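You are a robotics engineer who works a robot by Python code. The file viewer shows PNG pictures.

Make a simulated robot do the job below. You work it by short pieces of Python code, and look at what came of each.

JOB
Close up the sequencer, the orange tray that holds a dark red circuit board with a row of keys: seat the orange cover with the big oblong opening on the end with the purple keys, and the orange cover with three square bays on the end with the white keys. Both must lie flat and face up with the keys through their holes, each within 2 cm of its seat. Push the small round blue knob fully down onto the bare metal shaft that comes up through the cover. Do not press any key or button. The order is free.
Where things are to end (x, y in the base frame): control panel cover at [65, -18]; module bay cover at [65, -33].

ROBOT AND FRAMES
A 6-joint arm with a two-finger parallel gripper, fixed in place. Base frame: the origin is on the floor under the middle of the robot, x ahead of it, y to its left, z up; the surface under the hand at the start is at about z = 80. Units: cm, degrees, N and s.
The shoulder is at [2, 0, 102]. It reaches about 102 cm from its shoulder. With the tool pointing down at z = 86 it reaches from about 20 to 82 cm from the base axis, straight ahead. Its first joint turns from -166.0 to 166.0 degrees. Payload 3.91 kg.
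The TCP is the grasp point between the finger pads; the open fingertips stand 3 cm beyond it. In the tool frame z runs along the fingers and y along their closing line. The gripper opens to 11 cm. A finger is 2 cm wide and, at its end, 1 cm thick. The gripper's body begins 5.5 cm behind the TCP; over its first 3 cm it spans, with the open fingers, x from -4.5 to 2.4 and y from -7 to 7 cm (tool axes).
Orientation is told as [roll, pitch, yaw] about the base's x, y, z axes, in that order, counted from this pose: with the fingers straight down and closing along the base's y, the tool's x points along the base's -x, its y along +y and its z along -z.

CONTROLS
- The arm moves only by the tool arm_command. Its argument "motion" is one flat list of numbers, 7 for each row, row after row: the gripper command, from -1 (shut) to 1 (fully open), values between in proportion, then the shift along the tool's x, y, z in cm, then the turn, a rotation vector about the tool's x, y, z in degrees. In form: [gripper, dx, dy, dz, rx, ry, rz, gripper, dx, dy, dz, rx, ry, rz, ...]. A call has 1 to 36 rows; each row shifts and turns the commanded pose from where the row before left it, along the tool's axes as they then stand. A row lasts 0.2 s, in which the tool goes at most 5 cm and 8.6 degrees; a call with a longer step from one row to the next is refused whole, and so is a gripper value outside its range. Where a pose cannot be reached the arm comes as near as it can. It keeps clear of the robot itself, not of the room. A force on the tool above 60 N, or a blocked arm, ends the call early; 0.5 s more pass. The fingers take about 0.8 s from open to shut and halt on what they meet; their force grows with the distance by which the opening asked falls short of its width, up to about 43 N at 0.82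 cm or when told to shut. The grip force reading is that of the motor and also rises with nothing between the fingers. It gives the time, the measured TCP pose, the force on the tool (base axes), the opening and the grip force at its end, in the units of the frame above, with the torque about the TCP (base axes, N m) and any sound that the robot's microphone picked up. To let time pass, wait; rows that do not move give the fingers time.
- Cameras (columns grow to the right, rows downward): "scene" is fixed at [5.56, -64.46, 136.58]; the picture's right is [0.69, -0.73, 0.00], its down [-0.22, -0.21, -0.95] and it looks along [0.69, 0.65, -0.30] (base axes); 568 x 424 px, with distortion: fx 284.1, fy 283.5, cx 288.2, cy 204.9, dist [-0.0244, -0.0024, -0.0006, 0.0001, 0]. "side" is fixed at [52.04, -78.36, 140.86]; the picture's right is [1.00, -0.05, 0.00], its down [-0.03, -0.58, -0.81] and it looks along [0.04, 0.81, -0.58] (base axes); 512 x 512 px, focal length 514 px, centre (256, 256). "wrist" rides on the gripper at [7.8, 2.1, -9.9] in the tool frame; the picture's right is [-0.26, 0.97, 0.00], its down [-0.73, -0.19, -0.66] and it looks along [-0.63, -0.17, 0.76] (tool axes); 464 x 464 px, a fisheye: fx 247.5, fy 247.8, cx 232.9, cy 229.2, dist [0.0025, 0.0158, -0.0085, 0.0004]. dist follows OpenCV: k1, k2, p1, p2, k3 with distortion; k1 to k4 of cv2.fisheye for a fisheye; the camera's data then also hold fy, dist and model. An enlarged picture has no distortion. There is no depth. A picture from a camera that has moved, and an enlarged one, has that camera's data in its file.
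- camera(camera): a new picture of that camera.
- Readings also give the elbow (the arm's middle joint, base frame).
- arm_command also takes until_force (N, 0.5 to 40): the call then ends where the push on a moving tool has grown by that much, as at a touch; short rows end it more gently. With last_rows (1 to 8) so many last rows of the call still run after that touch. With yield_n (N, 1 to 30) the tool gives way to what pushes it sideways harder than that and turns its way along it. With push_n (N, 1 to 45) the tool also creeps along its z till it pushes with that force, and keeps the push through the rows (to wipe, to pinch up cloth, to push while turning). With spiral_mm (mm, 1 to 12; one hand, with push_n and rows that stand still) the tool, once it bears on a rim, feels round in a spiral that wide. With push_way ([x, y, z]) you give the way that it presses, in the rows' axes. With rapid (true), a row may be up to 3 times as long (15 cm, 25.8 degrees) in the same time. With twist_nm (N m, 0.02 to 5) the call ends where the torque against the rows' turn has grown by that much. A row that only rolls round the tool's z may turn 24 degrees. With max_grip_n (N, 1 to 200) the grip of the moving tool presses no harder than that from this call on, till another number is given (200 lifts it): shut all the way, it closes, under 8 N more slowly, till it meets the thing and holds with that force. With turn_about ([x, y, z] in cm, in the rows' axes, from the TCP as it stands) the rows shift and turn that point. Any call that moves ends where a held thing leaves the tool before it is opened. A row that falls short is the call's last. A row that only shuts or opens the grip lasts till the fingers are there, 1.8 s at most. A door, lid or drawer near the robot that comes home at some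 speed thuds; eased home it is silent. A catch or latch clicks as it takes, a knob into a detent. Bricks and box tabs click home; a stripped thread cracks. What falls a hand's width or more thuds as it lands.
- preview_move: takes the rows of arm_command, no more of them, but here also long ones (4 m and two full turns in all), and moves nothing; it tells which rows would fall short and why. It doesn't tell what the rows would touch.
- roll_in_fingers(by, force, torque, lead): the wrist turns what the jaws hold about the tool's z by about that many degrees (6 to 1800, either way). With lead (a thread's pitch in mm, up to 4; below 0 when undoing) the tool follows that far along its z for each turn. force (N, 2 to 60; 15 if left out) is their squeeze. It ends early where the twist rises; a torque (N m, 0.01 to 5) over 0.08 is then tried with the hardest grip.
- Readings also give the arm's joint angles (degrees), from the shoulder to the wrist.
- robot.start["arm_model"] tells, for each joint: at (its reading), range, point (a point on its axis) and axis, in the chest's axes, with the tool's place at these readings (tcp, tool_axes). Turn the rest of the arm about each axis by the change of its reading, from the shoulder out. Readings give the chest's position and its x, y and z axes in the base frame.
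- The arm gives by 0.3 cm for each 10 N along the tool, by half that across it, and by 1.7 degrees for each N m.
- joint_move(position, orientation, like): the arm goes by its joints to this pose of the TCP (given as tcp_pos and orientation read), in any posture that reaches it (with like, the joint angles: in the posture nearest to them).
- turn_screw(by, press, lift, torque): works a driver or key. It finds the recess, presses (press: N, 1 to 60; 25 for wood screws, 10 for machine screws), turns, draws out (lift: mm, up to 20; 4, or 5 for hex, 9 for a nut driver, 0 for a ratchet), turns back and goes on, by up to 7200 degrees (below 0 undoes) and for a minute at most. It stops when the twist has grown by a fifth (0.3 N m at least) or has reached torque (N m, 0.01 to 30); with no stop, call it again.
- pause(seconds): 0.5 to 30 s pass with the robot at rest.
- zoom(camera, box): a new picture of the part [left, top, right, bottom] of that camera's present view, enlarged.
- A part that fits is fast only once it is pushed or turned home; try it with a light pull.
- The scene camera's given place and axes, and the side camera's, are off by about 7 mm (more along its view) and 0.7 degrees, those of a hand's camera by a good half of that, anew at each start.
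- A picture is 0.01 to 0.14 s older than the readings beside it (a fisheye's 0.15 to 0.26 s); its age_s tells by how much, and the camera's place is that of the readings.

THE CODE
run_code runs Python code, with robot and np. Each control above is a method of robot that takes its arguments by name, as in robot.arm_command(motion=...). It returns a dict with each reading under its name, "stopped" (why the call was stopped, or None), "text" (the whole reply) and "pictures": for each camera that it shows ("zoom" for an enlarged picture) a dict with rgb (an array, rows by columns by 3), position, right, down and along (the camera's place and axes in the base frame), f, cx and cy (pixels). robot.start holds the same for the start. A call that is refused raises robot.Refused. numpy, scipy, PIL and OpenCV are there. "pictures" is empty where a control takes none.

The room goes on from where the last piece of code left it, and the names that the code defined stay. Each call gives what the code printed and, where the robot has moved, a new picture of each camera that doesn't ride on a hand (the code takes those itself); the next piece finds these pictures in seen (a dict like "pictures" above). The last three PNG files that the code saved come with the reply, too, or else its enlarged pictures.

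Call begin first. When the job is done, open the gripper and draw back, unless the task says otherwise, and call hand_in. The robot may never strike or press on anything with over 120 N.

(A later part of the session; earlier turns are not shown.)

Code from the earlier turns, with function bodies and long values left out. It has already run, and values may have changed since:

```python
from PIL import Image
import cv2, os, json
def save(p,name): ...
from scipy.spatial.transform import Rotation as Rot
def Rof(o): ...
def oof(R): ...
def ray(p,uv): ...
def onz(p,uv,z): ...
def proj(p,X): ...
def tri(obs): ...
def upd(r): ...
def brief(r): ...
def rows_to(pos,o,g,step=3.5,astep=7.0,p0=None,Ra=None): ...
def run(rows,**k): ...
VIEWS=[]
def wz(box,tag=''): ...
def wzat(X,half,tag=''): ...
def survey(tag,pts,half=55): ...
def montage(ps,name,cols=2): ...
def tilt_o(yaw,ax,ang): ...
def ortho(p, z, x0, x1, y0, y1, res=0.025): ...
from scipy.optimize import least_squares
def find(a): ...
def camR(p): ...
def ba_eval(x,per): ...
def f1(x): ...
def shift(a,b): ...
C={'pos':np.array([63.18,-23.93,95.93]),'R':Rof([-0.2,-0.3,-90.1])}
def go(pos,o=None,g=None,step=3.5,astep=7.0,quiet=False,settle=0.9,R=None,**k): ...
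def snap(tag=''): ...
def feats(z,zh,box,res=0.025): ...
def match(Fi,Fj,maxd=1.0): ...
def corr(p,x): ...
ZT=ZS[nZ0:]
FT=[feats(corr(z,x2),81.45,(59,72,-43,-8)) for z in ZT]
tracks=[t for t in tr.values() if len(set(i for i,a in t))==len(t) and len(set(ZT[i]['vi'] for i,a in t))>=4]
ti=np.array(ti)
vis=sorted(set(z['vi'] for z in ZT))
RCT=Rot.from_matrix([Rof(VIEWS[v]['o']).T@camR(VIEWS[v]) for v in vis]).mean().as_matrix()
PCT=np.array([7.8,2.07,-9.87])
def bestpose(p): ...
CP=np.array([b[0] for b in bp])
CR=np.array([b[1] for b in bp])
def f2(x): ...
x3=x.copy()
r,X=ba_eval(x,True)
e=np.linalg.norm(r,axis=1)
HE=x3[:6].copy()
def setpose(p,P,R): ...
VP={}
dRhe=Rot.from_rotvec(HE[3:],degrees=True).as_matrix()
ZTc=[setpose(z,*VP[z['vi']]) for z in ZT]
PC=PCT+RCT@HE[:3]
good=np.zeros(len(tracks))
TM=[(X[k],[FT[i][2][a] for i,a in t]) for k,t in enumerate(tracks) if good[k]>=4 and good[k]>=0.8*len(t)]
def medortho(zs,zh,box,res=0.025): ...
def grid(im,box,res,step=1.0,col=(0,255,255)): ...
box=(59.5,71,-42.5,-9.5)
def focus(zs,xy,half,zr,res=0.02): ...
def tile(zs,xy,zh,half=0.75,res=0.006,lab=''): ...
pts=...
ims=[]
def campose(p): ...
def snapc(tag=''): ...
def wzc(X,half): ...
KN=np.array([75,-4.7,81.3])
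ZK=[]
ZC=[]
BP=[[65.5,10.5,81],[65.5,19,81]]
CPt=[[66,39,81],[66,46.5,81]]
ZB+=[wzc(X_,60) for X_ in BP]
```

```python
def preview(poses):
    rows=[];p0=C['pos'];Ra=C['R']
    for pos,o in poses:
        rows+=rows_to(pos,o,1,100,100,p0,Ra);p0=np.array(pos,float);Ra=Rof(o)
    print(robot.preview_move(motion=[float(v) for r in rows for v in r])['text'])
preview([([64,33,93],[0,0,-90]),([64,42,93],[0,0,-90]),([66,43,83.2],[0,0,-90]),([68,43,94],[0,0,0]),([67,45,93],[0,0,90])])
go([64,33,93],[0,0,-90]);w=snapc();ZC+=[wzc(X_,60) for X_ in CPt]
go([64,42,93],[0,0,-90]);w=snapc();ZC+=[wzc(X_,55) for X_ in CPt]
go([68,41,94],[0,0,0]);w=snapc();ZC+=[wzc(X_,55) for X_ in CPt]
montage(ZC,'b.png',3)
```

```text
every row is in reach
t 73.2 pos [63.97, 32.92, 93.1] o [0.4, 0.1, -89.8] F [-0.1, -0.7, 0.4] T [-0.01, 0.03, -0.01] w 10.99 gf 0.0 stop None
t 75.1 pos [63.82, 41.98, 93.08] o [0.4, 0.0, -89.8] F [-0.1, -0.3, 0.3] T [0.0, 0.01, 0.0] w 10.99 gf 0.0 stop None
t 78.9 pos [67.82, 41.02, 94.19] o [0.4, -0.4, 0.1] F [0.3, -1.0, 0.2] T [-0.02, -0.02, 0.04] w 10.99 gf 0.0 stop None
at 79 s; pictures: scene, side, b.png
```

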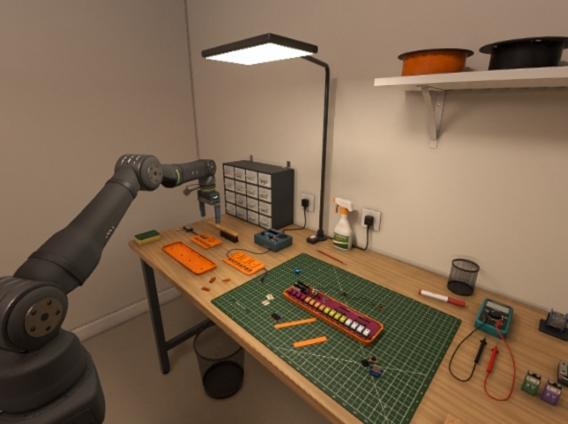

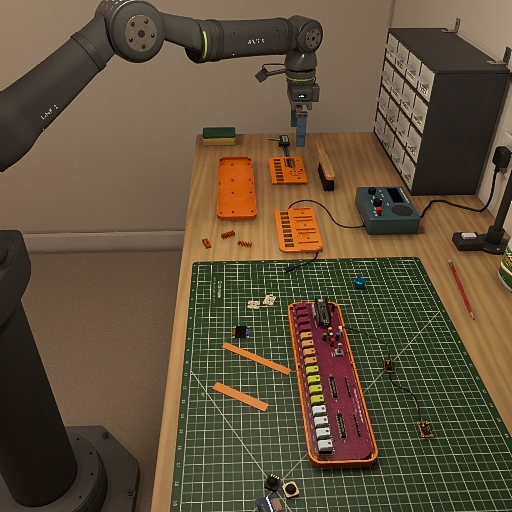

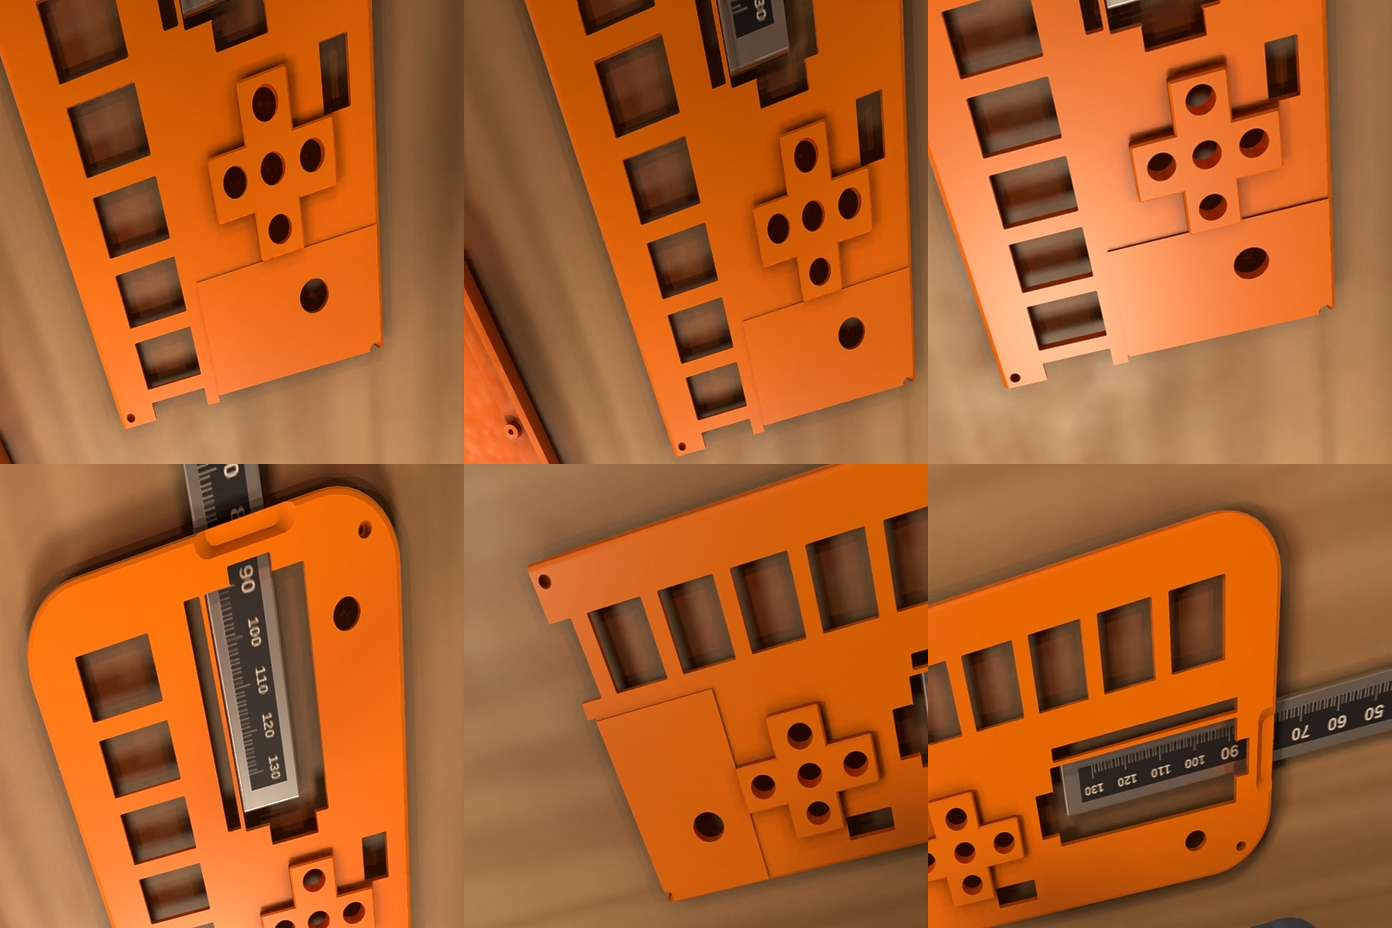

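```python
go([67,44,93],[0,0,90]);w=snapc();ZC+=[wzc(X_,55) for X_ in CPt]
go([67,35,93],[0,0,90]);w=snapc();ZC+=[wzc(X_,50) for X_ in CPt]
montage(ZC[-4:],'a.png',2)
boxC=(60.5,72,34,52);boxB=(60,71.5,5,24.5)
montage([grid(medortho(ZC,zh,boxC,0.025),boxC,0.025) for zh in (80.8,81.1,81.4)],'b.png',3)
montage([grid(medortho(ZB,zh,boxB,0.025),boxB,0.025) for zh in (80.8,81.1,81.4)],'c.png',3)
```

```text
t 82.8 pos [66.81, 43.97, 93.29] o [-0.5, -0.4, 89.8] F [-0.9, 0.0, -0.7] T [-0.02, 0.01, 0.01] w 10.99 gf 0.0 stop None
t 84.7 pos [67.02, 34.86, 93.14] o [-0.4, -0.3, 89.8] F [-0.1, -0.3, -0.5] T [0.02, 0.02, -0.01] w 10.99 gf 0.0 stop None
at 85 s; pictures: scene, side, a.png, b.png, c.png
```

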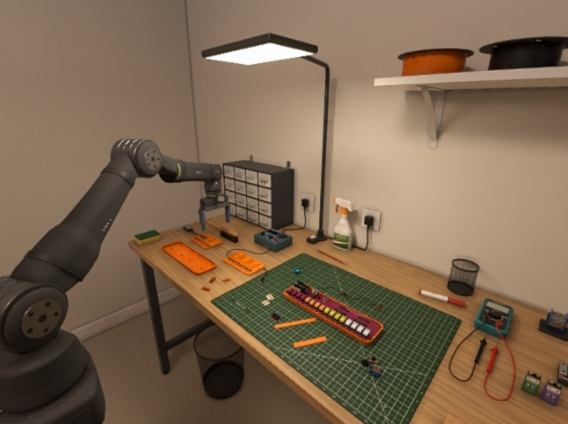

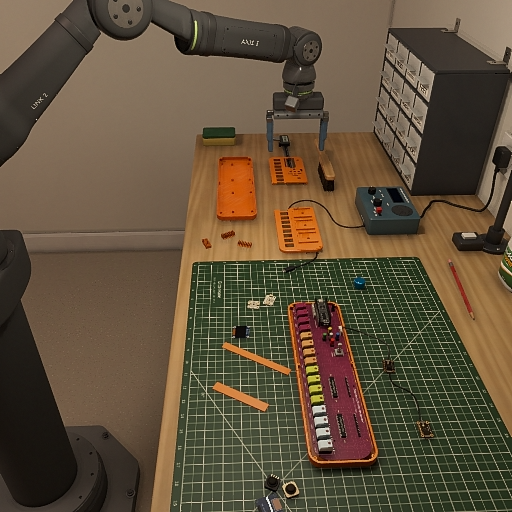

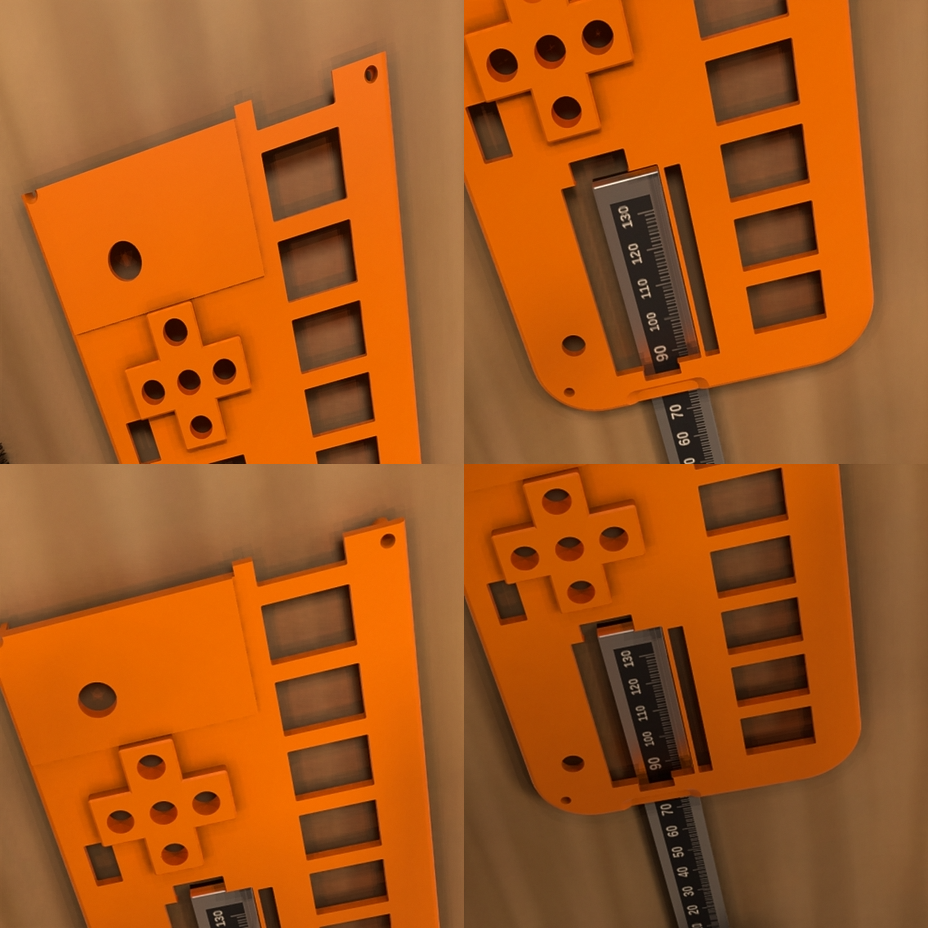

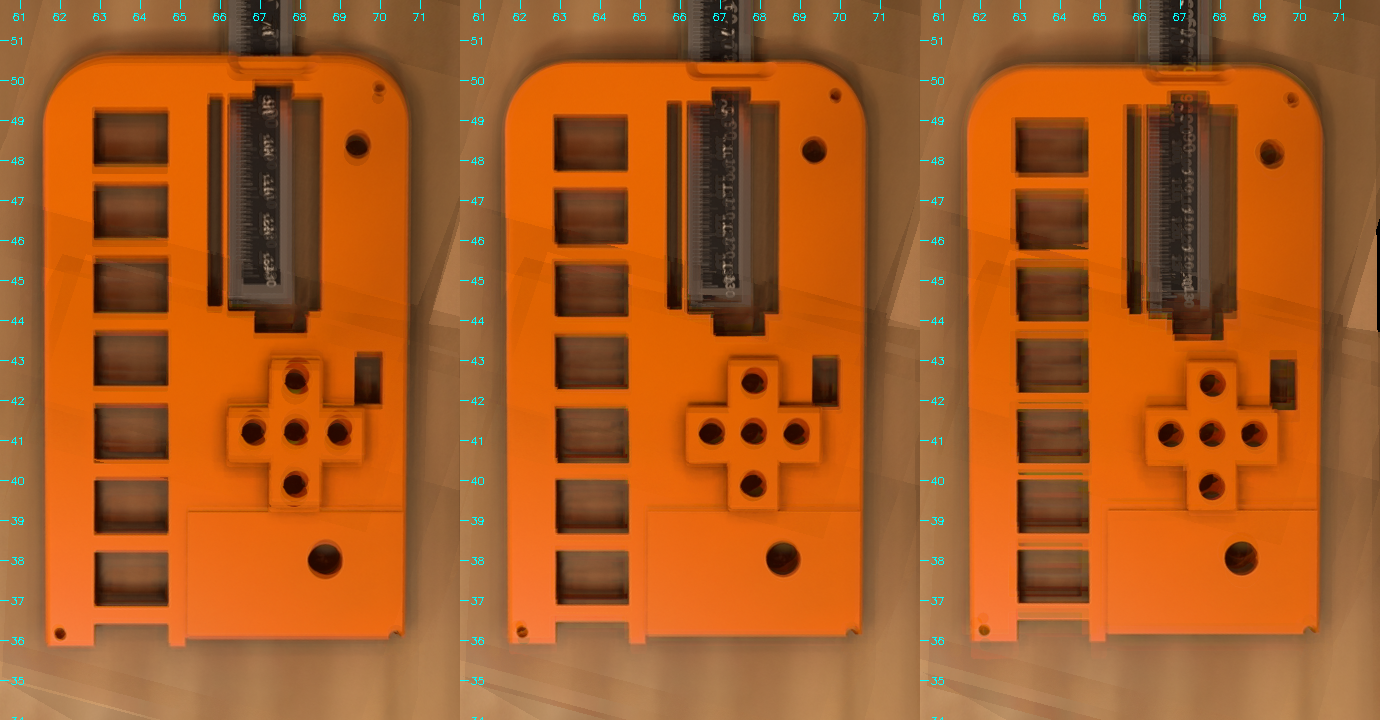

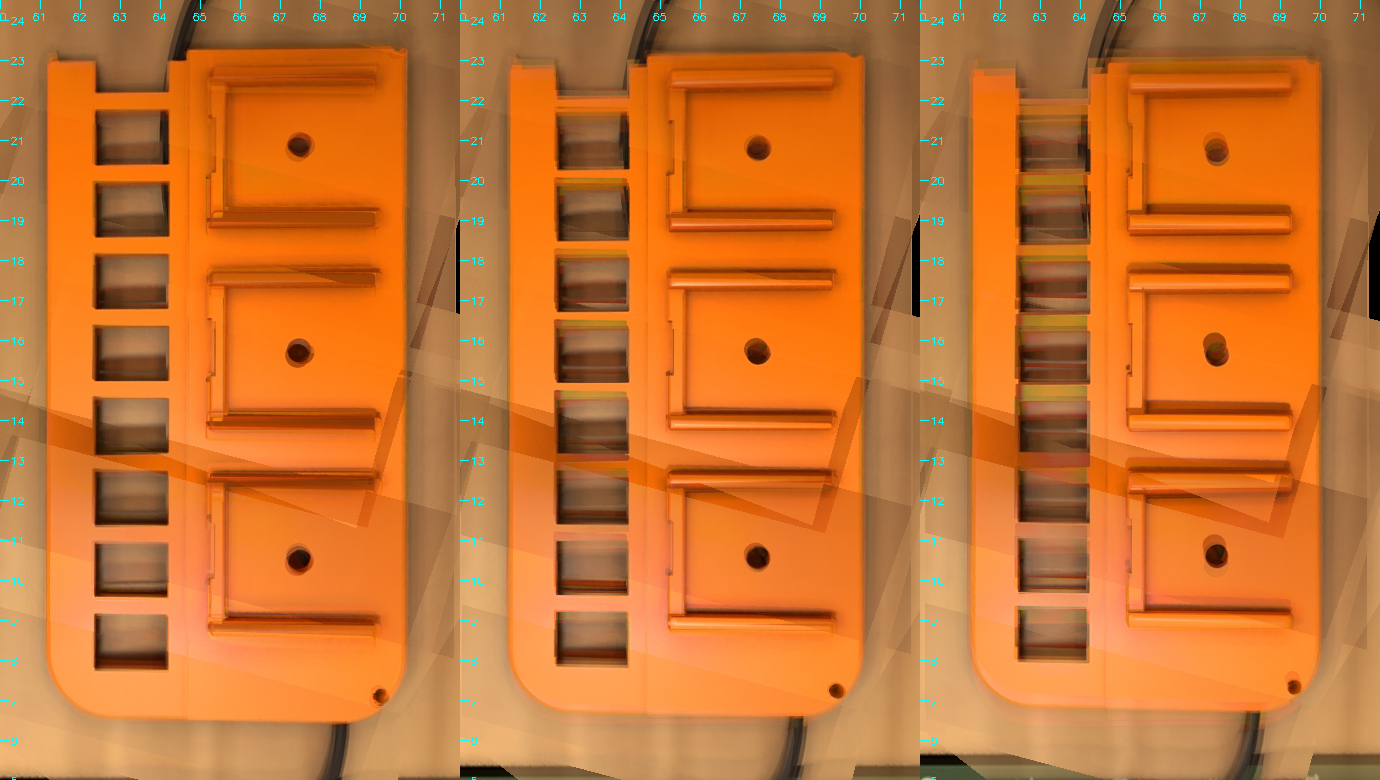

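```python
box=(61.5,64.6,-25.0,-18.5)
ims=[grid(medortho(ZTc,zh,box,0.008),box,0.008,0.5) for zh in (82.4,82.85,83.03)]
montage(ims,'a.png',3)
r=robot.zoom(camera='side',box=[300,405,385,490]);save(r['pictures']['zoom'],'b.png')
r=robot.zoom(camera='scene',box=[280,265,390,360]);save(r['pictures']['zoom'],'c.png')
```

```text
at 85 s; pictures: a.png, b.png, c.png
```

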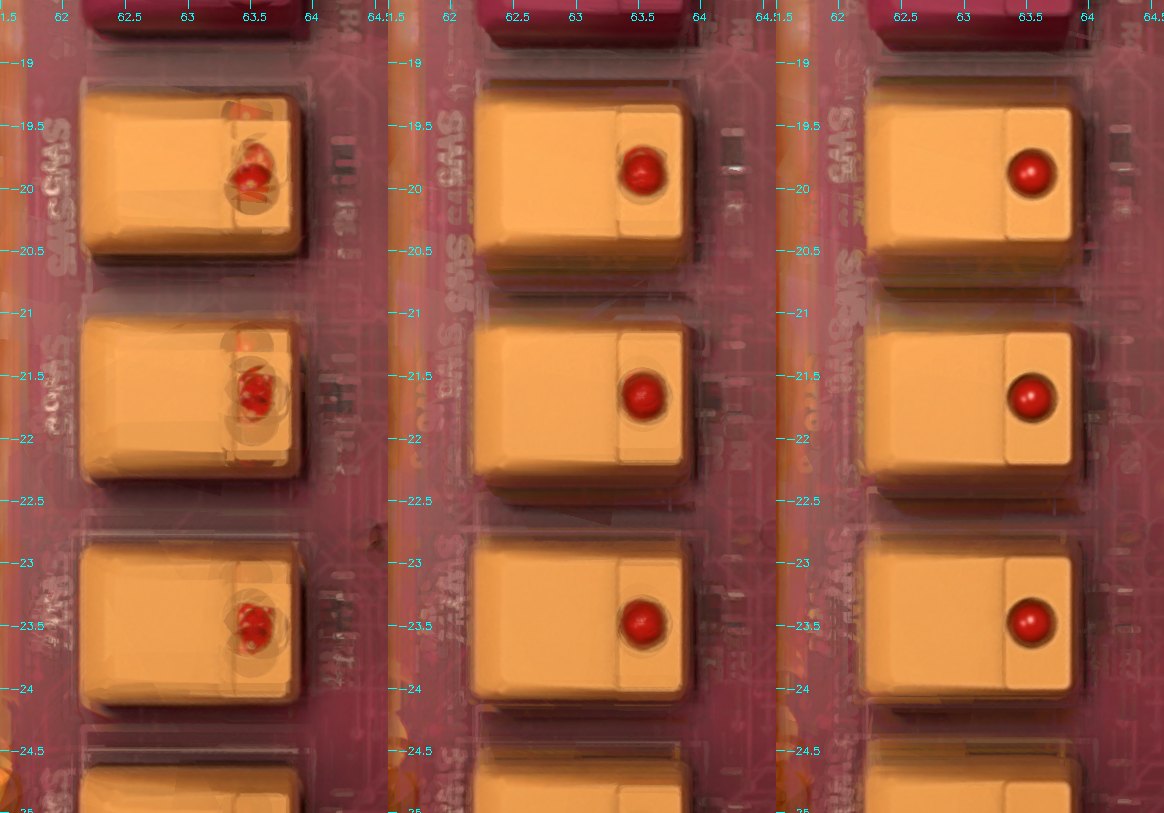

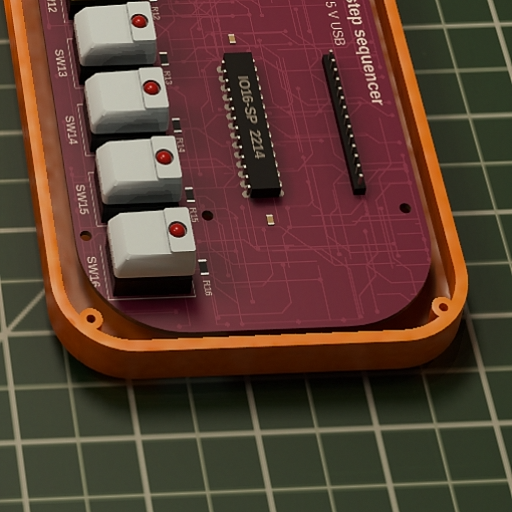

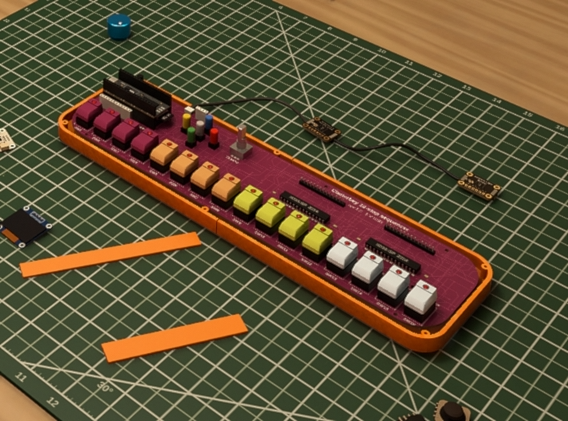

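```python
from scipy.ndimage import map_coordinates, gaussian_filter1d
def circ(cx,cy,z,r,n=20,sgn=-1):
    a=np.arange(n)*2*np.pi/n;u=np.stack([np.cos(a),np.sin(a),0*a],1)
    return np.array([cx,cy,z])+r*u, sgn*u      # normal: away from the known face
def seg(a,b,z,nrm,n):
    t=np.linspace(0,1,n)[:,None];P=np.array(list(a)+[z])*(1-t)+np.array(list(b)+[z])*t
    return P,np.tile(np.array(list(nrm)+[0.]),(n,1))
def rect(cx,cy,z,wx,wy,n=6,m=0.15):
    hx,hy=wx/2,wy/2
    L=[seg((cx-hx+m,cy+hy),(cx+hx-m,cy+hy),z,(0,-1),n),seg((cx-hx+m,cy-hy),(cx+hx-m,cy-hy),z,(0,1),n),
       seg((cx-hx,cy-hy+m),(cx-hx,cy+hy-m),z,(1,0),n),seg((cx+hx,cy-hy+m),(cx+hx,cy+hy-m),z,(-1,0),n)]
    return np.vstack([l[0] for l in L]),np.vstack([l[1] for l in L])
def cat(L): return np.vstack([l[0] for l in L]),np.vstack([l[1] for l in L])
def measure(p,P,N,Lcm,first=True,up=np.array([0,0,1.]),thr=4.0):
    T=np.cross(up,N);u=proj(p,P);t=proj(p,P+0.01*T)-u;t/=np.linalg.norm(t,axis=1,keepdims=True)
    n=np.stack([t[:,1],-t[:,0]],1);dn=(proj(p,P+0.01*N)-u)/0.01;sc=(dn*n).sum(1);n*=np.sign(sc)[:,None];sc=np.abs(sc)
    h,w=p['rgb'].shape[:2];img=p['rgb'].astype(np.float32)
    Lp=np.clip(Lcm*sc,2.5,25);K=25
    s=np.arange(-K-2,K+2.01,0.5)
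    prof=0
    for k in (-1.5,0,1.5):
        q=u[:,None]+s[None,:,None]*n[:,None]+k*t[:,None]
        prof=prof+np.stack([map_coordinates(img[...,c],[q[...,1],q[...,0]],order=1,mode='nearest') for c in range(3)],-1)/3
    g=np.linalg.norm(gaussian_filter1d(prof,1.4,axis=1,order=1),axis=2)*2
    ok=(u[:,0]>6)&(u[:,0]<w-7)&(u[:,1]>6)&(u[:,1]<h-7)
    so=np.zeros(len(P))
    for i in np.nonzero(ok)[0]:
        gi=g[i];idx=np.nonzero((gi[1:-1]>=gi[:-2])&(gi[1:-1]>gi[2:])&(np.abs(s[1:-1])<=Lp[i]))[0]+1
        if len(idx)==0 or gi[idx].max()<thr: ok[i]=False;continue
        j=idx[gi[idx]>max(thr,0.3*gi[idx].max()-1e-6)][0] if first else idx[np.argmax(gi[idx])]
        d=gi[j-1]-2*gi[j]+gi[j+1];so[i]=s[j]+(0.25*(gi[j-1]-gi[j+1])/d if d<0 else 0)
    return dict(ok=ok,m=u+so[:,None]*n,n=n,sc=sc)
def eres(p,P,M):
    k=M['ok'];return ((proj(p,P[k])-M['m'][k])*M['n'][k]).sum(1)/M['sc'][k]
def fitcircle(zs,c,r,sgn=1,first=False,fixz=False):
    x=np.array(list(c)+[r],float)
    for L in (0.1,0.06,0.04):
        P,N=circ(*x,n=24,sgn=sgn);Ms=[measure(z,P,N,L,first) for z in zs]
        f=lambda x_:np.concatenate([eres(z,circ(*x_,n=24)[0],M) for z,M in zip(zs,Ms) if M['ok'].any()]+[[(x_[2]-c[2])*(10 if fixz else 0.01)]])
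        s=least_squares(f,x,loss='cauchy',f_scale=0.01);x=s.x
    return x,np.median(np.abs(s.fun)),len(s.fun)
TF={}
for k,c,r in [('yel',(67.06,-18.65,82.96),.29),('grey',(67.05,-19.89,82.96),.29),('red',(67.04,-21.16,82.96),.29),('green',(66.02,-19.89,82.96),.29),('blue',(68.08,-19.9,82.96),.29),('reset',(68.62,-12.87,82.96),.23),
  ('bA',(61.66,-11.52,81.72),.09),('bB',(69.12,-11.53,81.72),.09),('bC',(61.27,-24.84,81.72),.09),('bD',(69.6,-24.89,81.72),.09),('bE',(61.59,-40.82,81.72),.09),('bF',(69.14,-40.83,81.72),.09)]+[('L%d'%(i+1),(63.555-0.003*i,-12.7-1.797*i,83.03),.195) for i in range(16)]:
    TF[k],md,n=fitcircle(ZTc,c,r,sgn=(-1 if k[0]=='L' or k in('bA','bB','bC','bD','bE','bF') else 1),first=(k[0]=='L'));print(k,TF[k],round(md,4),n)
```

```text
yel [ 67.065 -18.644  82.959   0.275] 0.0056 265
grey [ 67.051 -19.886  82.951   0.276] 0.0053 362
red [ 67.041 -21.168  82.963   0.274] 0.009 365
green [ 66.012 -19.896  82.993   0.256] 0.0119 385
blue [ 68.11  -19.897  82.974   0.268] 0.0108 311
reset [ 68.609 -12.877  82.997   0.233] 0.0076 217
bA [ 61.662 -11.516  81.707   0.088] 0.0024 193
bB [ 69.12  -11.527  81.709   0.088] 0.0037 193
bC [ 61.258 -24.847  81.705   0.09 ] 0.003 265
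bD [ 69.602 -24.899  81.708   0.089] 0.0023 265
bE [ 61.594 -40.801  81.702   0.084] 0.0031 151
bF [ 69.147 -40.857  81.711   0.084] 0.0032 169
L1 [ 63.556 -12.704  83.069   0.201] 0.0028 174
L2 [ 63.554 -14.499  83.067   0.201] 0.0029 217
L3 [ 63.551 -16.296  83.069   0.2  ] 0.0032 217
L4 [ 63.548 -18.092  83.068   0.201] 0.0029 256
L5 [ 63.546 -19.889  83.069   0.197] 0.0034 294
L6 [ 63.545 -21.684  83.067   0.198] 0.0023 352
L7 [ 63.542 -23.48   83.066   0.198] 0.0024 313
L8 [ 63.539 -25.277  83.064   0.199] 0.0018 321
L9 [ 63.536 -27.075  83.064   0.198] 0.0029 313
L10 [ 63.533 -28.871  83.064   0.198] 0.0029 388
L11 [ 63.532 -30.668  83.063   0.198] 0.0023 313
L12 [ 63.529 -32.465  83.064   0.197] 0.002 217
L13 [ 63.526 -34.261  83.063   0.195] 0.0022 217
L14 [ 63.523 -36.058  83.062   0.196] 0.002 217
L15 [ 63.52  -37.857  83.057   0.194] 0.0028 176
L16 [ 63.517 -39.646  83.065   0.194] 0.0025 145
at 85 s; pictures: none, as the robot has not moved
```

```python
PITCH=1.7965
def modelC(q):
    # q: wx,wy, cross(cx,cy,z,r,dx,dy1,dy2), shaft(x,y,z,r), reset(x,y,r), screw(x,y), screw2(x,y), left edge x, end y
    L=[rect(0,-k*PITCH,0,q[0],q[1]) for k in range(7)]
    cx,cy,cz,r,dx,d1,d2=q[2:9]
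    for a,b in [(0,0),(dx,0),(-dx,0),(0,d1),(0,-d2)]:L.append(circ(cx+a,cy+b,cz,r,16))
    L.append(circ(*q[9:13],16));L.append(circ(q[13],q[14],0,q[15],16))
    L.append(circ(q[16],q[17],0,q[20],10));L.append(circ(q[18],q[19],0,q[20],10))
    return cat(L)
qC=np.array([1.85,1.42, 4.03,-7.2,0.2,0.32,1.05,1.25,1.28, 4.8,-10.3,0.05,0.42, 5.58,-0.18,0.3, 6.1,1.18,-1.77,-12.15,0.14])
def modelB(q):
    L=[rect(0,-k*PITCH,0,q[0],q[1]) for k in range(8)]
    for k in range(3):L.append(circ(q[2],q[3]-k*q[4],q[5],q[6],16))
    L.append(circ(q[7],q[8],q[5],q[9],10))
    return cat(L)
qB=np.array([1.85,1.42,4.17,-0.2,5.13,0.1,0.3,6.2,-13.8,0.16])
def xf(pose,P): return Rot.from_rotvec(pose[3:6],degrees=True).apply(P)+pose[:3]
def xn(pose,N): return Rot.from_rotvec(pose[3:6],degrees=True).apply(N)
def pert(z,e): return setpose(z,z['position']+e[:3],Rot.from_rotvec(e[3:],degrees=True).as_matrix()@camR(z))
def fitcover(zs,model,q0,pose0,Ls=(0.25,0.18,0.12,0.08,0.05,0.04)):
    vs=sorted(set(z['vi'] for z in zs));nq=len(q0)
    x=np.concatenate([pose0,q0,np.zeros(6*len(vs))])
    def cams(x): 
        e=x[6+nq:].reshape(-1,6);return [pert(z,e[vs.index(z['vi'])]) for z in zs]
    for it,L in enumerate(Ls):
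        P,N=model(x[6:6+nq]);Ms=[measure(z,xf(x,P),xn(x,N),L) for z in cams(x)]
        sq=0.01 if it<2 else 0.3
        fs=max(0.008,L/6)
        def f(x_):
            P=xf(x_,model(x_[6:6+nq])[0]);e=x_[6+nq:].reshape(-1,6)
            r=np.concatenate([eres(z,P,M) for z,M in zip(cams(x_),Ms) if M['ok'].any()])/fs
            r=np.sign(r)*np.sqrt(np.log1p(r**2))
            return np.concatenate([r,(x_[6:6+nq]-q0)/sq,(e[:,:3]/0.06).ravel(),(e[:,3:]/0.06).ravel()])
        x=least_squares(f,x,max_nfev=8).x
        P=xf(x,model(x[6:6+nq])[0]);r=np.concatenate([eres(z,P,M) for z,M in zip(cams(x),Ms) if M['ok'].any()])
        print(L,x[:6],np.median(np.abs(r)),len(r))
    print(x[6:6+nq]);print(x[6+nq:].reshape(-1,6))
    return x[:6],x[6:6+nq],cams(x)
def draw(p,P,col=(0,255,255),im=None,s=1):
    im=np.ascontiguousarray(p['rgb'].astype(np.uint8)).copy() if im is None else im
    if s!=1 and im.shape[0]==p['rgb'].shape[0]: im=cv2.resize(im,None,fx=s,fy=s,interpolation=cv2.INTER_CUBIC)
    for u,v in proj(p,P):
        if abs(u)<2000 and abs(v)<2000: cv2.circle(im,(int(round(((u+.5)*s-.5)*16)),int(round(((v+.5)*s-.5)*16))),14,col,-1,cv2.LINE_AA,4)
    return im
poseC,qC1,ZCc=fitcover(ZC,modelC,qC,np.array([63.77,48.42,81.12,1.2,0,0]))
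poseB,qB1,ZBc=fitcover(ZB,modelB,qB,np.array([63.3,21.08,80.8,0,0,0]))
montage([draw(z,xf(poseC,modelC(qC1)[0])) for z in ZCc[2:8]],'a.png',3)
montage([draw(z,xf(poseB,modelB(qB1)[0])) for z in ZBc[2:8]],'b.png',3)
```

```text
0.25 [63.777 48.359 81.181  1.314 -0.57  -0.029] 0.005439374189950749 2115
0.18 [63.778 48.359 81.19   1.386 -0.481 -0.036] 0.004183756210323944 2109
0.12 [63.779 48.358 81.206  1.553 -0.105 -0.051] 0.003100449533286719 2109
0.08 [63.779 48.358 81.203  1.543 -0.117 -0.05 ] 0.002891386278678407 2106
0.05 [63.78  48.359 81.199  1.53  -0.122 -0.049] 0.0027037437305704247 2107
0.04 [63.78  48.359 81.199  1.529 -0.123 -0.048] 0.00267244799075735 2106
[  1.846   1.377   4.031  -7.186   0.32    0.326   1.047   1.252   1.278   4.803 -10.297   0.089   0.43    5.555  -0.173   0.31    6.071   1.175
  -1.775 -12.153   0.139]
[[-0.012  0.04   0.014  0.051  0.008 -0.004]
 [ 0.006 -0.051 -0.029  0.043 -0.008  0.005]
 [ 0.083 -0.099 -0.01   0.062  0.054 -0.022]
 [-0.013  0.031  0.008 -0.132 -0.011 -0.046]
 [-0.059  0.082  0.019 -0.013 -0.045  0.075]]
0.25 [63.285 21.052 80.835 -0.06  -1.79  -0.141] 0.004404054678287939 1572
0.18 [63.285 21.052 80.836 -0.048 -1.804 -0.141] 0.0037231633781586587 1572
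0.12 [63.281 21.051 80.842 -0.087 -2.176 -0.123] 0.003002574186902005 1572
0.08 [63.281 21.051 80.841 -0.09  -2.179 -0.122] 0.0028353450693652865 1574
0.05 [63.281 21.051 80.841 -0.08  -2.181 -0.12 ] 0.0026605158008820495 1573
0.04 [63.281 21.051 80.841 -0.078 -2.182 -0.12 ] 0.002644606216223163 1573
[  1.847   1.376   4.173  -0.246   5.112   0.084   0.294   6.142 -13.776   0.184]
[[-0.011  0.054  0.013  0.004 -0.045  0.04 ]
 [-0.012  0.006  0.028 -0.045 -0.014  0.005]
 [-0.009 -0.018 -0.038 -0.021  0.024  0.024]
 [ 0.04  -0.053  0.021  0.008 -0.042 -0.065]
 [-0.005  0.013 -0.024  0.054  0.078  0.004]]
at 85 s; pictures: a.png, b.png
```

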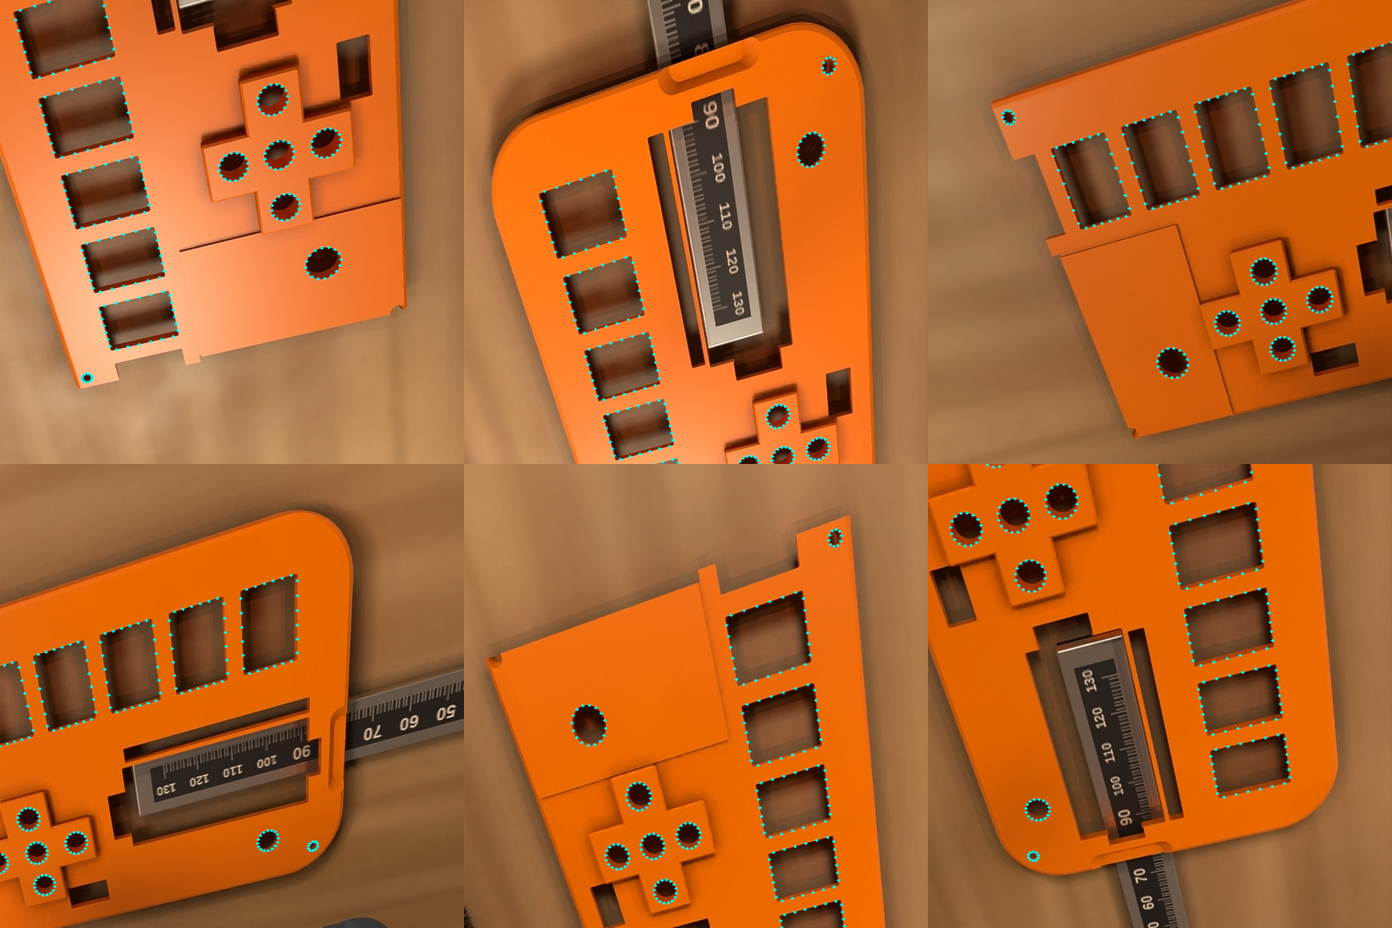

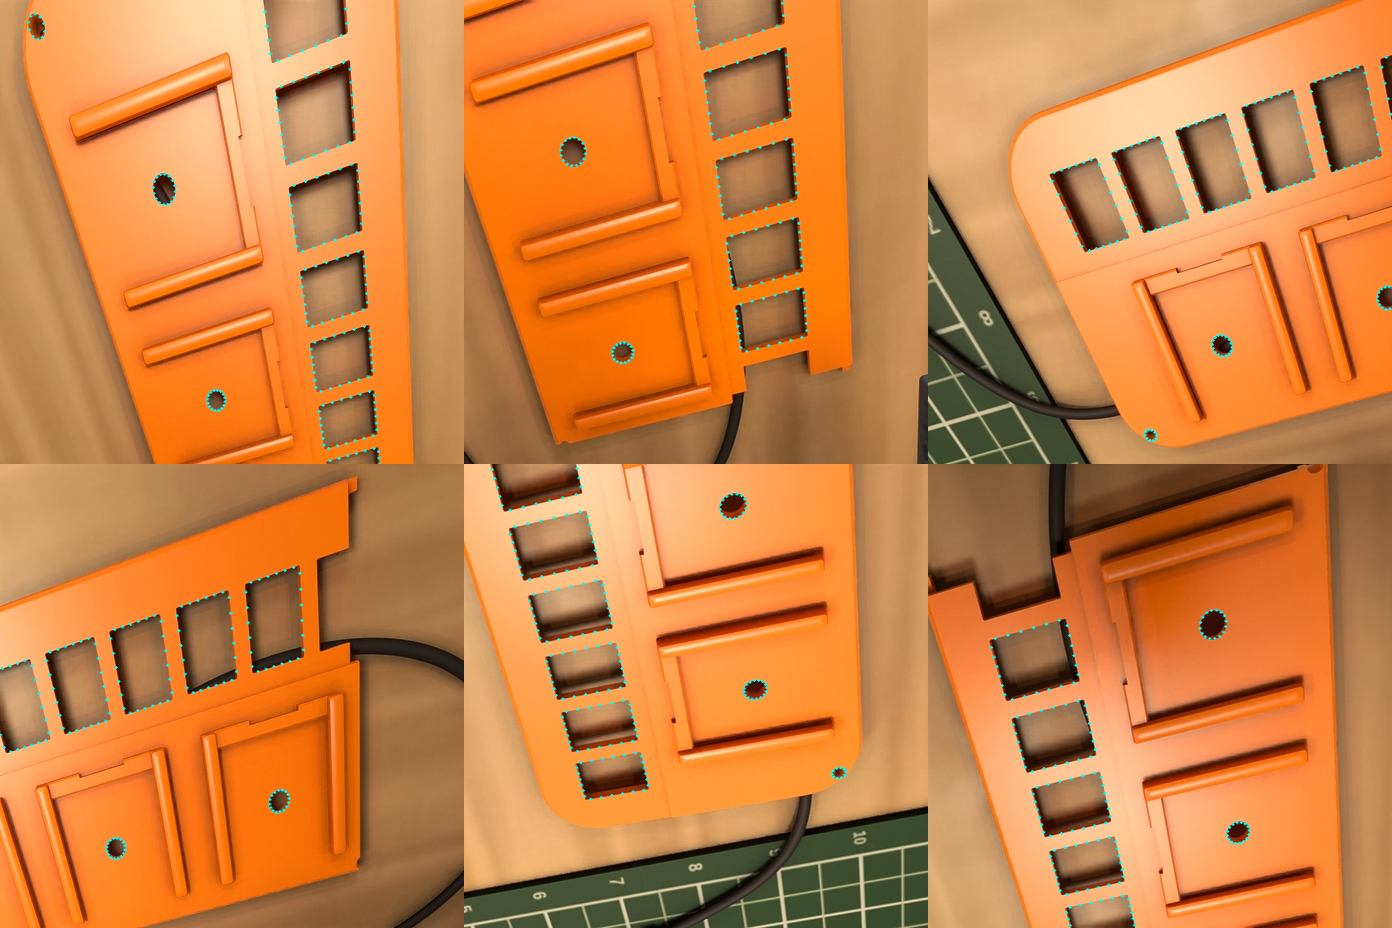

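```python
def inframe(z,pose):
    R=Rot.from_rotvec(pose[3:6],degrees=True).as_matrix()
    return setpose(z,R.T@(z['position']-pose[:3]),R.T@camR(z))
ZCf=[inframe(z,poseC) for z in ZCc];ZBf=[inframe(z,poseB) for z in ZBc]
bC=(-2.8,7.6,-13.4,-11.2);bB=(-2.8,7.6,0.9,3.1)
ims=[]
for i in (0,2,4,6,8): ims.append(grid(ortho(ZCf[i],0,*bC,0.009)[0],bC,0.009,0.5))
montage(ims,'a.png',1)
ims=[]
for i in (1,3,5,7): ims.append(grid(ortho(ZBf[i],0,*bB,0.009)[0],bB,0.009,0.5))
montage(ims,'b.png',1)
print([ZCf[i]['position'] for i in (0,2,4,6,8)],[ZBf[i]['position'] for i in (1,3,5,7)])
```

```text
[array([ 1.759, -7.072, 21.041]), array([ 1.691,  1.848, 20.75 ]), array([-3.614, -5.301, 21.996]), array([  1.41 , -11.6  ,  21.163]), array([  1.458, -20.593,  21.4  ])] [array([  3.272, -18.784,  19.992]), array([ 3.352, -8.905, 20.056]), array([-0.286, -4.577, 22.143]), array([ 2.604,  4.554, 21.122])]
at 85 s; pictures: a.png, b.png
```

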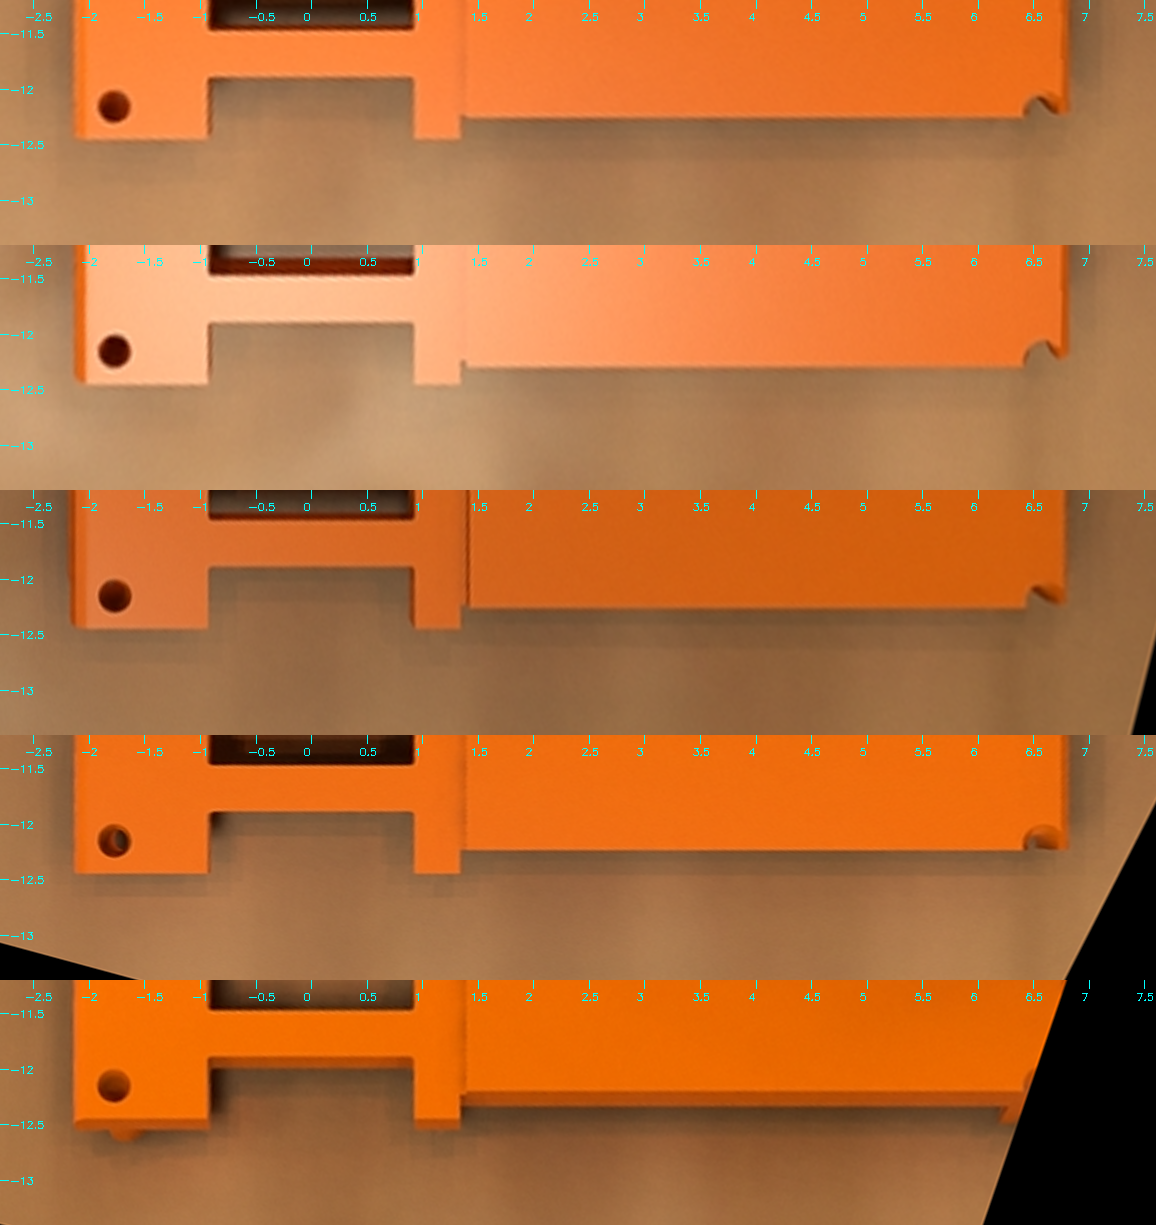

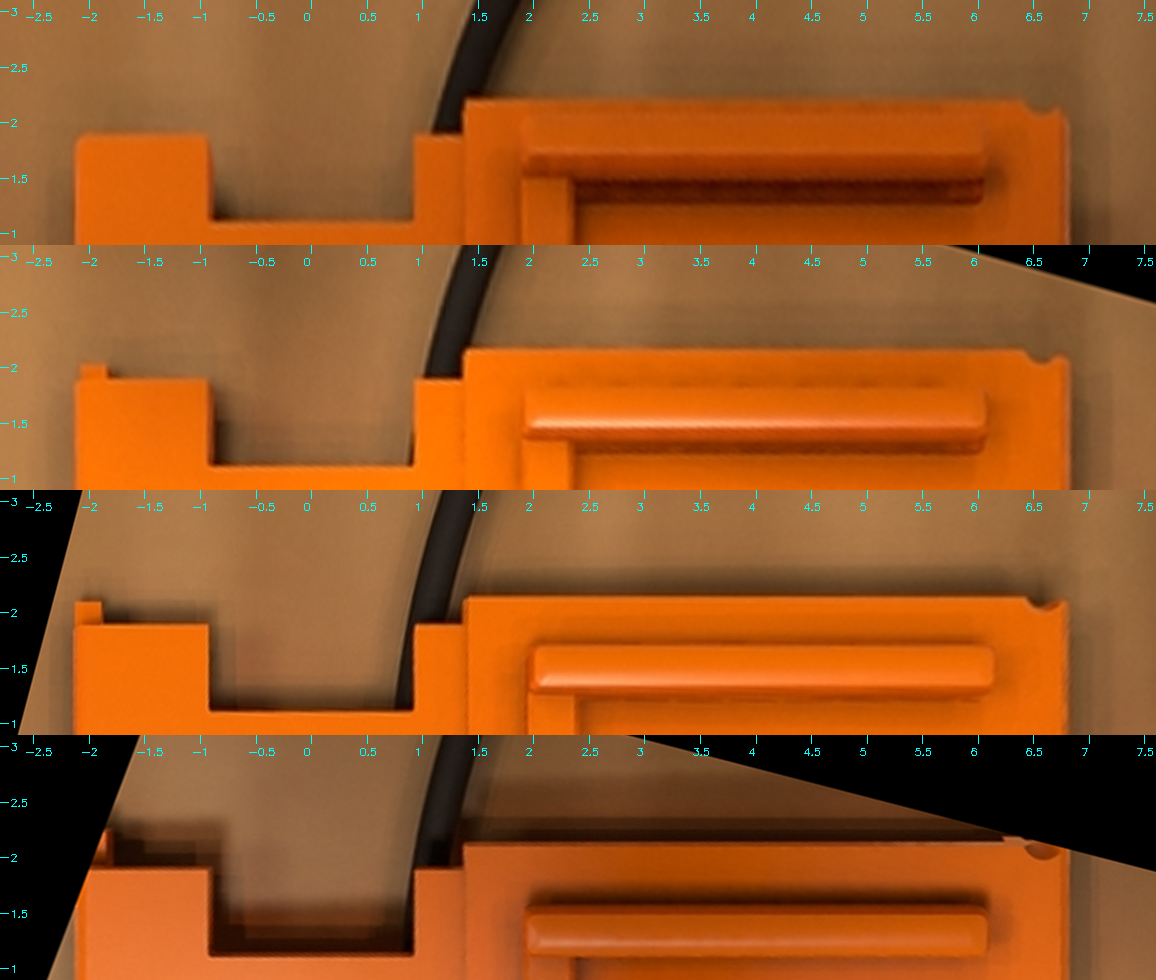

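```python
box=(54,77,-46,-5)
M=medortho(ZTc,80.3,box,0.025);Image.fromarray(grid(M,box,0.025)).save('a.png')
g=M[...,0].astype(float);green=(M[...,1]>=M[...,0]*0.85)&(M.sum(2)>0)
from scipy.signal import find_peaks
for nm,sl in [('x@y-8',(slice(40,160),slice(None))),('x@y-44',(slice(1500,1600),slice(None)))]:
    pr=np.median(g[sl],0);pk,_=find_peaks(pr,prominence=20);print(nm,54+pk*0.025)
for nm,sl in [('y@x59',(slice(None),slice(150,250))),('y@x72',(slice(None),slice(660,760)))]:
    pr=np.median(g[sl],1);pk,_=find_peaks(pr,prominence=20);print(nm,-5-pk*0.025)
```

```text
Python died in this piece (out of memory, or a crash in a library). The names are as they were before it; the robot is as its last call left it.
at 85 s; pictures: none, as the robot has not moved
```

```python
import gc
for n_ in ['F','pairs','par','tr']:
    globals().pop(n_,None)
gc.collect()
VTc=[setpose(VIEWS[v],*VP[v]) for v in vis]
box=(54,77,-46,-5)
M=medortho([VTc[i] for i in (0,1,3,6,8,9)],80.3,box,0.05);Image.fromarray(grid(M,box,0.05)).save('a.png')
g=M[...,0].astype(float)
from scipy.signal import find_peaks
for nm,sl in [('x@y-8',(slice(20,80),slice(None))),('x@y-44',(slice(750,800),slice(None)))]:
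    pr=np.median(g[sl],0);pk,_=find_peaks(pr,prominence=15);print(nm,54+pk*0.05)
for nm,sl in [('y@x59',(slice(None),slice(75,125))),('y@x72',(slice(None),slice(330,380)))]:
    pr=np.median(g[sl],1);pk,_=find_peaks(pr,prominence=15);print(nm,-5-pk*0.05)
```

```text
x@y-8 [54.9  56.15 57.55 57.8  58.35 59.95 61.2  62.45 63.75 65.   66.25 67.55 68.8  70.05 71.3  72.6  73.8  75.1  76.35]
x@y-44 [54.8  57.2  58.6  59.85 61.1  62.4  63.65 64.9  66.15 67.4  68.7  70.   71.2  72.45 73.7  75.   76.2 ]
y@x59 [ -6.1   -7.65  -8.55  -9.85 -11.1  -12.35 -13.65 -14.9  -16.15 -17.4  -18.65 -19.9  -21.25 -22.5  -23.75 -24.35 -24.65 -25.   -26.3  -27.55 -28.8
 -30.1  -31.35 -32.6  -33.9  -35.15 -36.4  -37.65 -38.9  -40.2  -41.45 -42.7  -44.05 -45.2 ]
y@x72 [ -6.1   -7.35  -8.6   -9.9  -11.2  -12.4  -13.65 -14.9  -16.15 -17.45 -18.7  -19.95 -21.25 -22.55 -23.8  -25.05 -26.35 -27.6  -28.85 -30.1  -31.35
 -32.65 -33.9  -35.15 -36.4  -37.65 -38.95 -40.25 -41.45 -42.7  -44.   -45.25]
at 85 s; pictures: a.png
```

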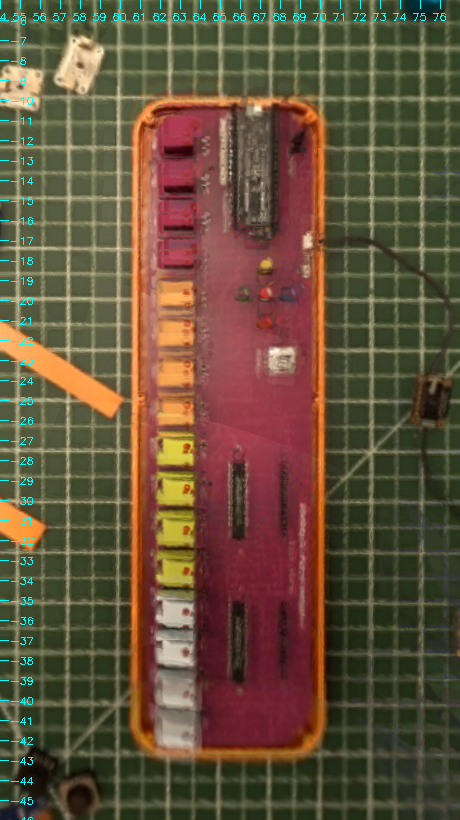

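```python
II,JJ=np.meshgrid(np.arange(-9,13),np.arange(-19,19))
II=II.ravel();JJ=JJ.ravel()
def matpts(m):
    x0_,y0_,px,py,th,z,sx,sy=m
    A=np.stack([II*px,(JJ+.5)*py],1);B=np.stack([(II+.5)*px,JJ*py],1)
    Q=np.vstack([A,B]);c,s=np.cos(np.radians(th)),np.sin(np.radians(th));Rm=np.array([[c,-s],[s,c]])
    N=np.vstack([np.tile([1.,0],(len(A),1)),np.tile([0,1.],(len(B),1))])@Rm.T
    Q=Q@Rm.T
    return np.c_[Q+[x0_,y0_],z+Q@[sx,sy]],np.c_[N,np.zeros(len(N))]
def measure_ridge(p,P,N,Lcm):
    T=np.cross([0,0,1.],N);u=proj(p,P);t=proj(p,P+0.01*T)-u;tl=np.linalg.norm(t,axis=1,keepdims=True);t/=tl
    n=np.stack([t[:,1],-t[:,0]],1);dn=(proj(p,P+0.01*N)-u)/0.01;sc=(dn*n).sum(1);n*=np.sign(sc)[:,None];sc=np.abs(sc)
    h,w=p['rgb'].shape[:2];img=p['rgb'].astype(np.float32)
    ok=(u[:,0]>10)&(u[:,0]<w-11)&(u[:,1]>10)&(u[:,1]<h-11)&((P-p['position'])@p['along']>3)&(sc>6)
    so=np.zeros(len(P));idx=np.nonzero(ok)[0]
    if len(idx):
        s=np.arange(-0.6,0.601,0.01);prof=0
        for k in (-0.25,-0.125,0,0.125,0.25):
            q=u[idx,None]+(s[None,:,None]*sc[idx,None,None])*n[idx,None]+(k*tl[idx]/0.01*t[idx])[:,None]
            prof=prof+np.stack([map_coordinates(img[...,c],[q[...,1],q[...,0]],order=1,mode='nearest') for c in range(3)],-1)/5
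        g=gaussian_filter1d(prof[...,0],4,axis=1)
        for a,i in enumerate(idx):
            gi=np.where(np.abs(s)<=Lcm,g[a],-1);j=int(gi.argmax())
            if j<21 or j>len(s)-22 or not(g[a,j]>=g[a,j-1] and g[a,j]>=g[a,j+1]):ok[i]=False;continue
            l,r_=prof[a,j-20],prof[a,j+20]
            if not(l[1]>0.9*l[0] and r_[1]>0.9*r_[0] and l[1]>1.15*l[2] and r_[1]>1.15*r_[2] and g[a,j]-max(l[0],r_[0])>12 and abs(l[0]-r_[0])<0.3*(g[a,j]-l[0])):ok[i]=False;continue
            d=g[a,j-1]-2*g[a,j]+g[a,j+1];so[i]=(s[j]+0.005*(g[a,j-1]-g[a,j+1])/d)*sc[i]
    return dict(ok=ok,m=u+so[:,None]*n,n=n,sc=sc)
mat=np.array([64.95,-25.05,1.262,1.262,-0.15,80.3,0,0])
for L in (0.25,0.12):
    P,N=matpts(mat);Ms=[measure_ridge(z,P,N,L) for z in ZTc]
    s=least_squares(lambda m:np.concatenate([eres(z,matpts(m)[0],M) for z,M in zip(ZTc,Ms) if M['ok'].any()]),mat,loss='cauchy',f_scale=0.015,x_scale=[1,1,.1,.1,1,1,.1,.1]);mat=s.x
    print(np.round(mat,5).tolist(),np.median(np.abs(s.fun)),np.percentile(np.abs(s.fun),90),len(s.fun))
MP,MN=matpts(mat)
```

```text
[64.9763, -25.02591, 1.26493, 1.26453, -0.07912, 80.31052, -9e-05, 0.00029] 0.004809388344629624 0.013299605103936168 1968
[64.97623, -25.02593, 1.26493, 1.26454, -0.07893, 80.31033, -8e-05, 0.0003] 0.004787006096489693 0.013339131076409957 1948
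at 85 s; pictures: none, as the robot has not moved
```

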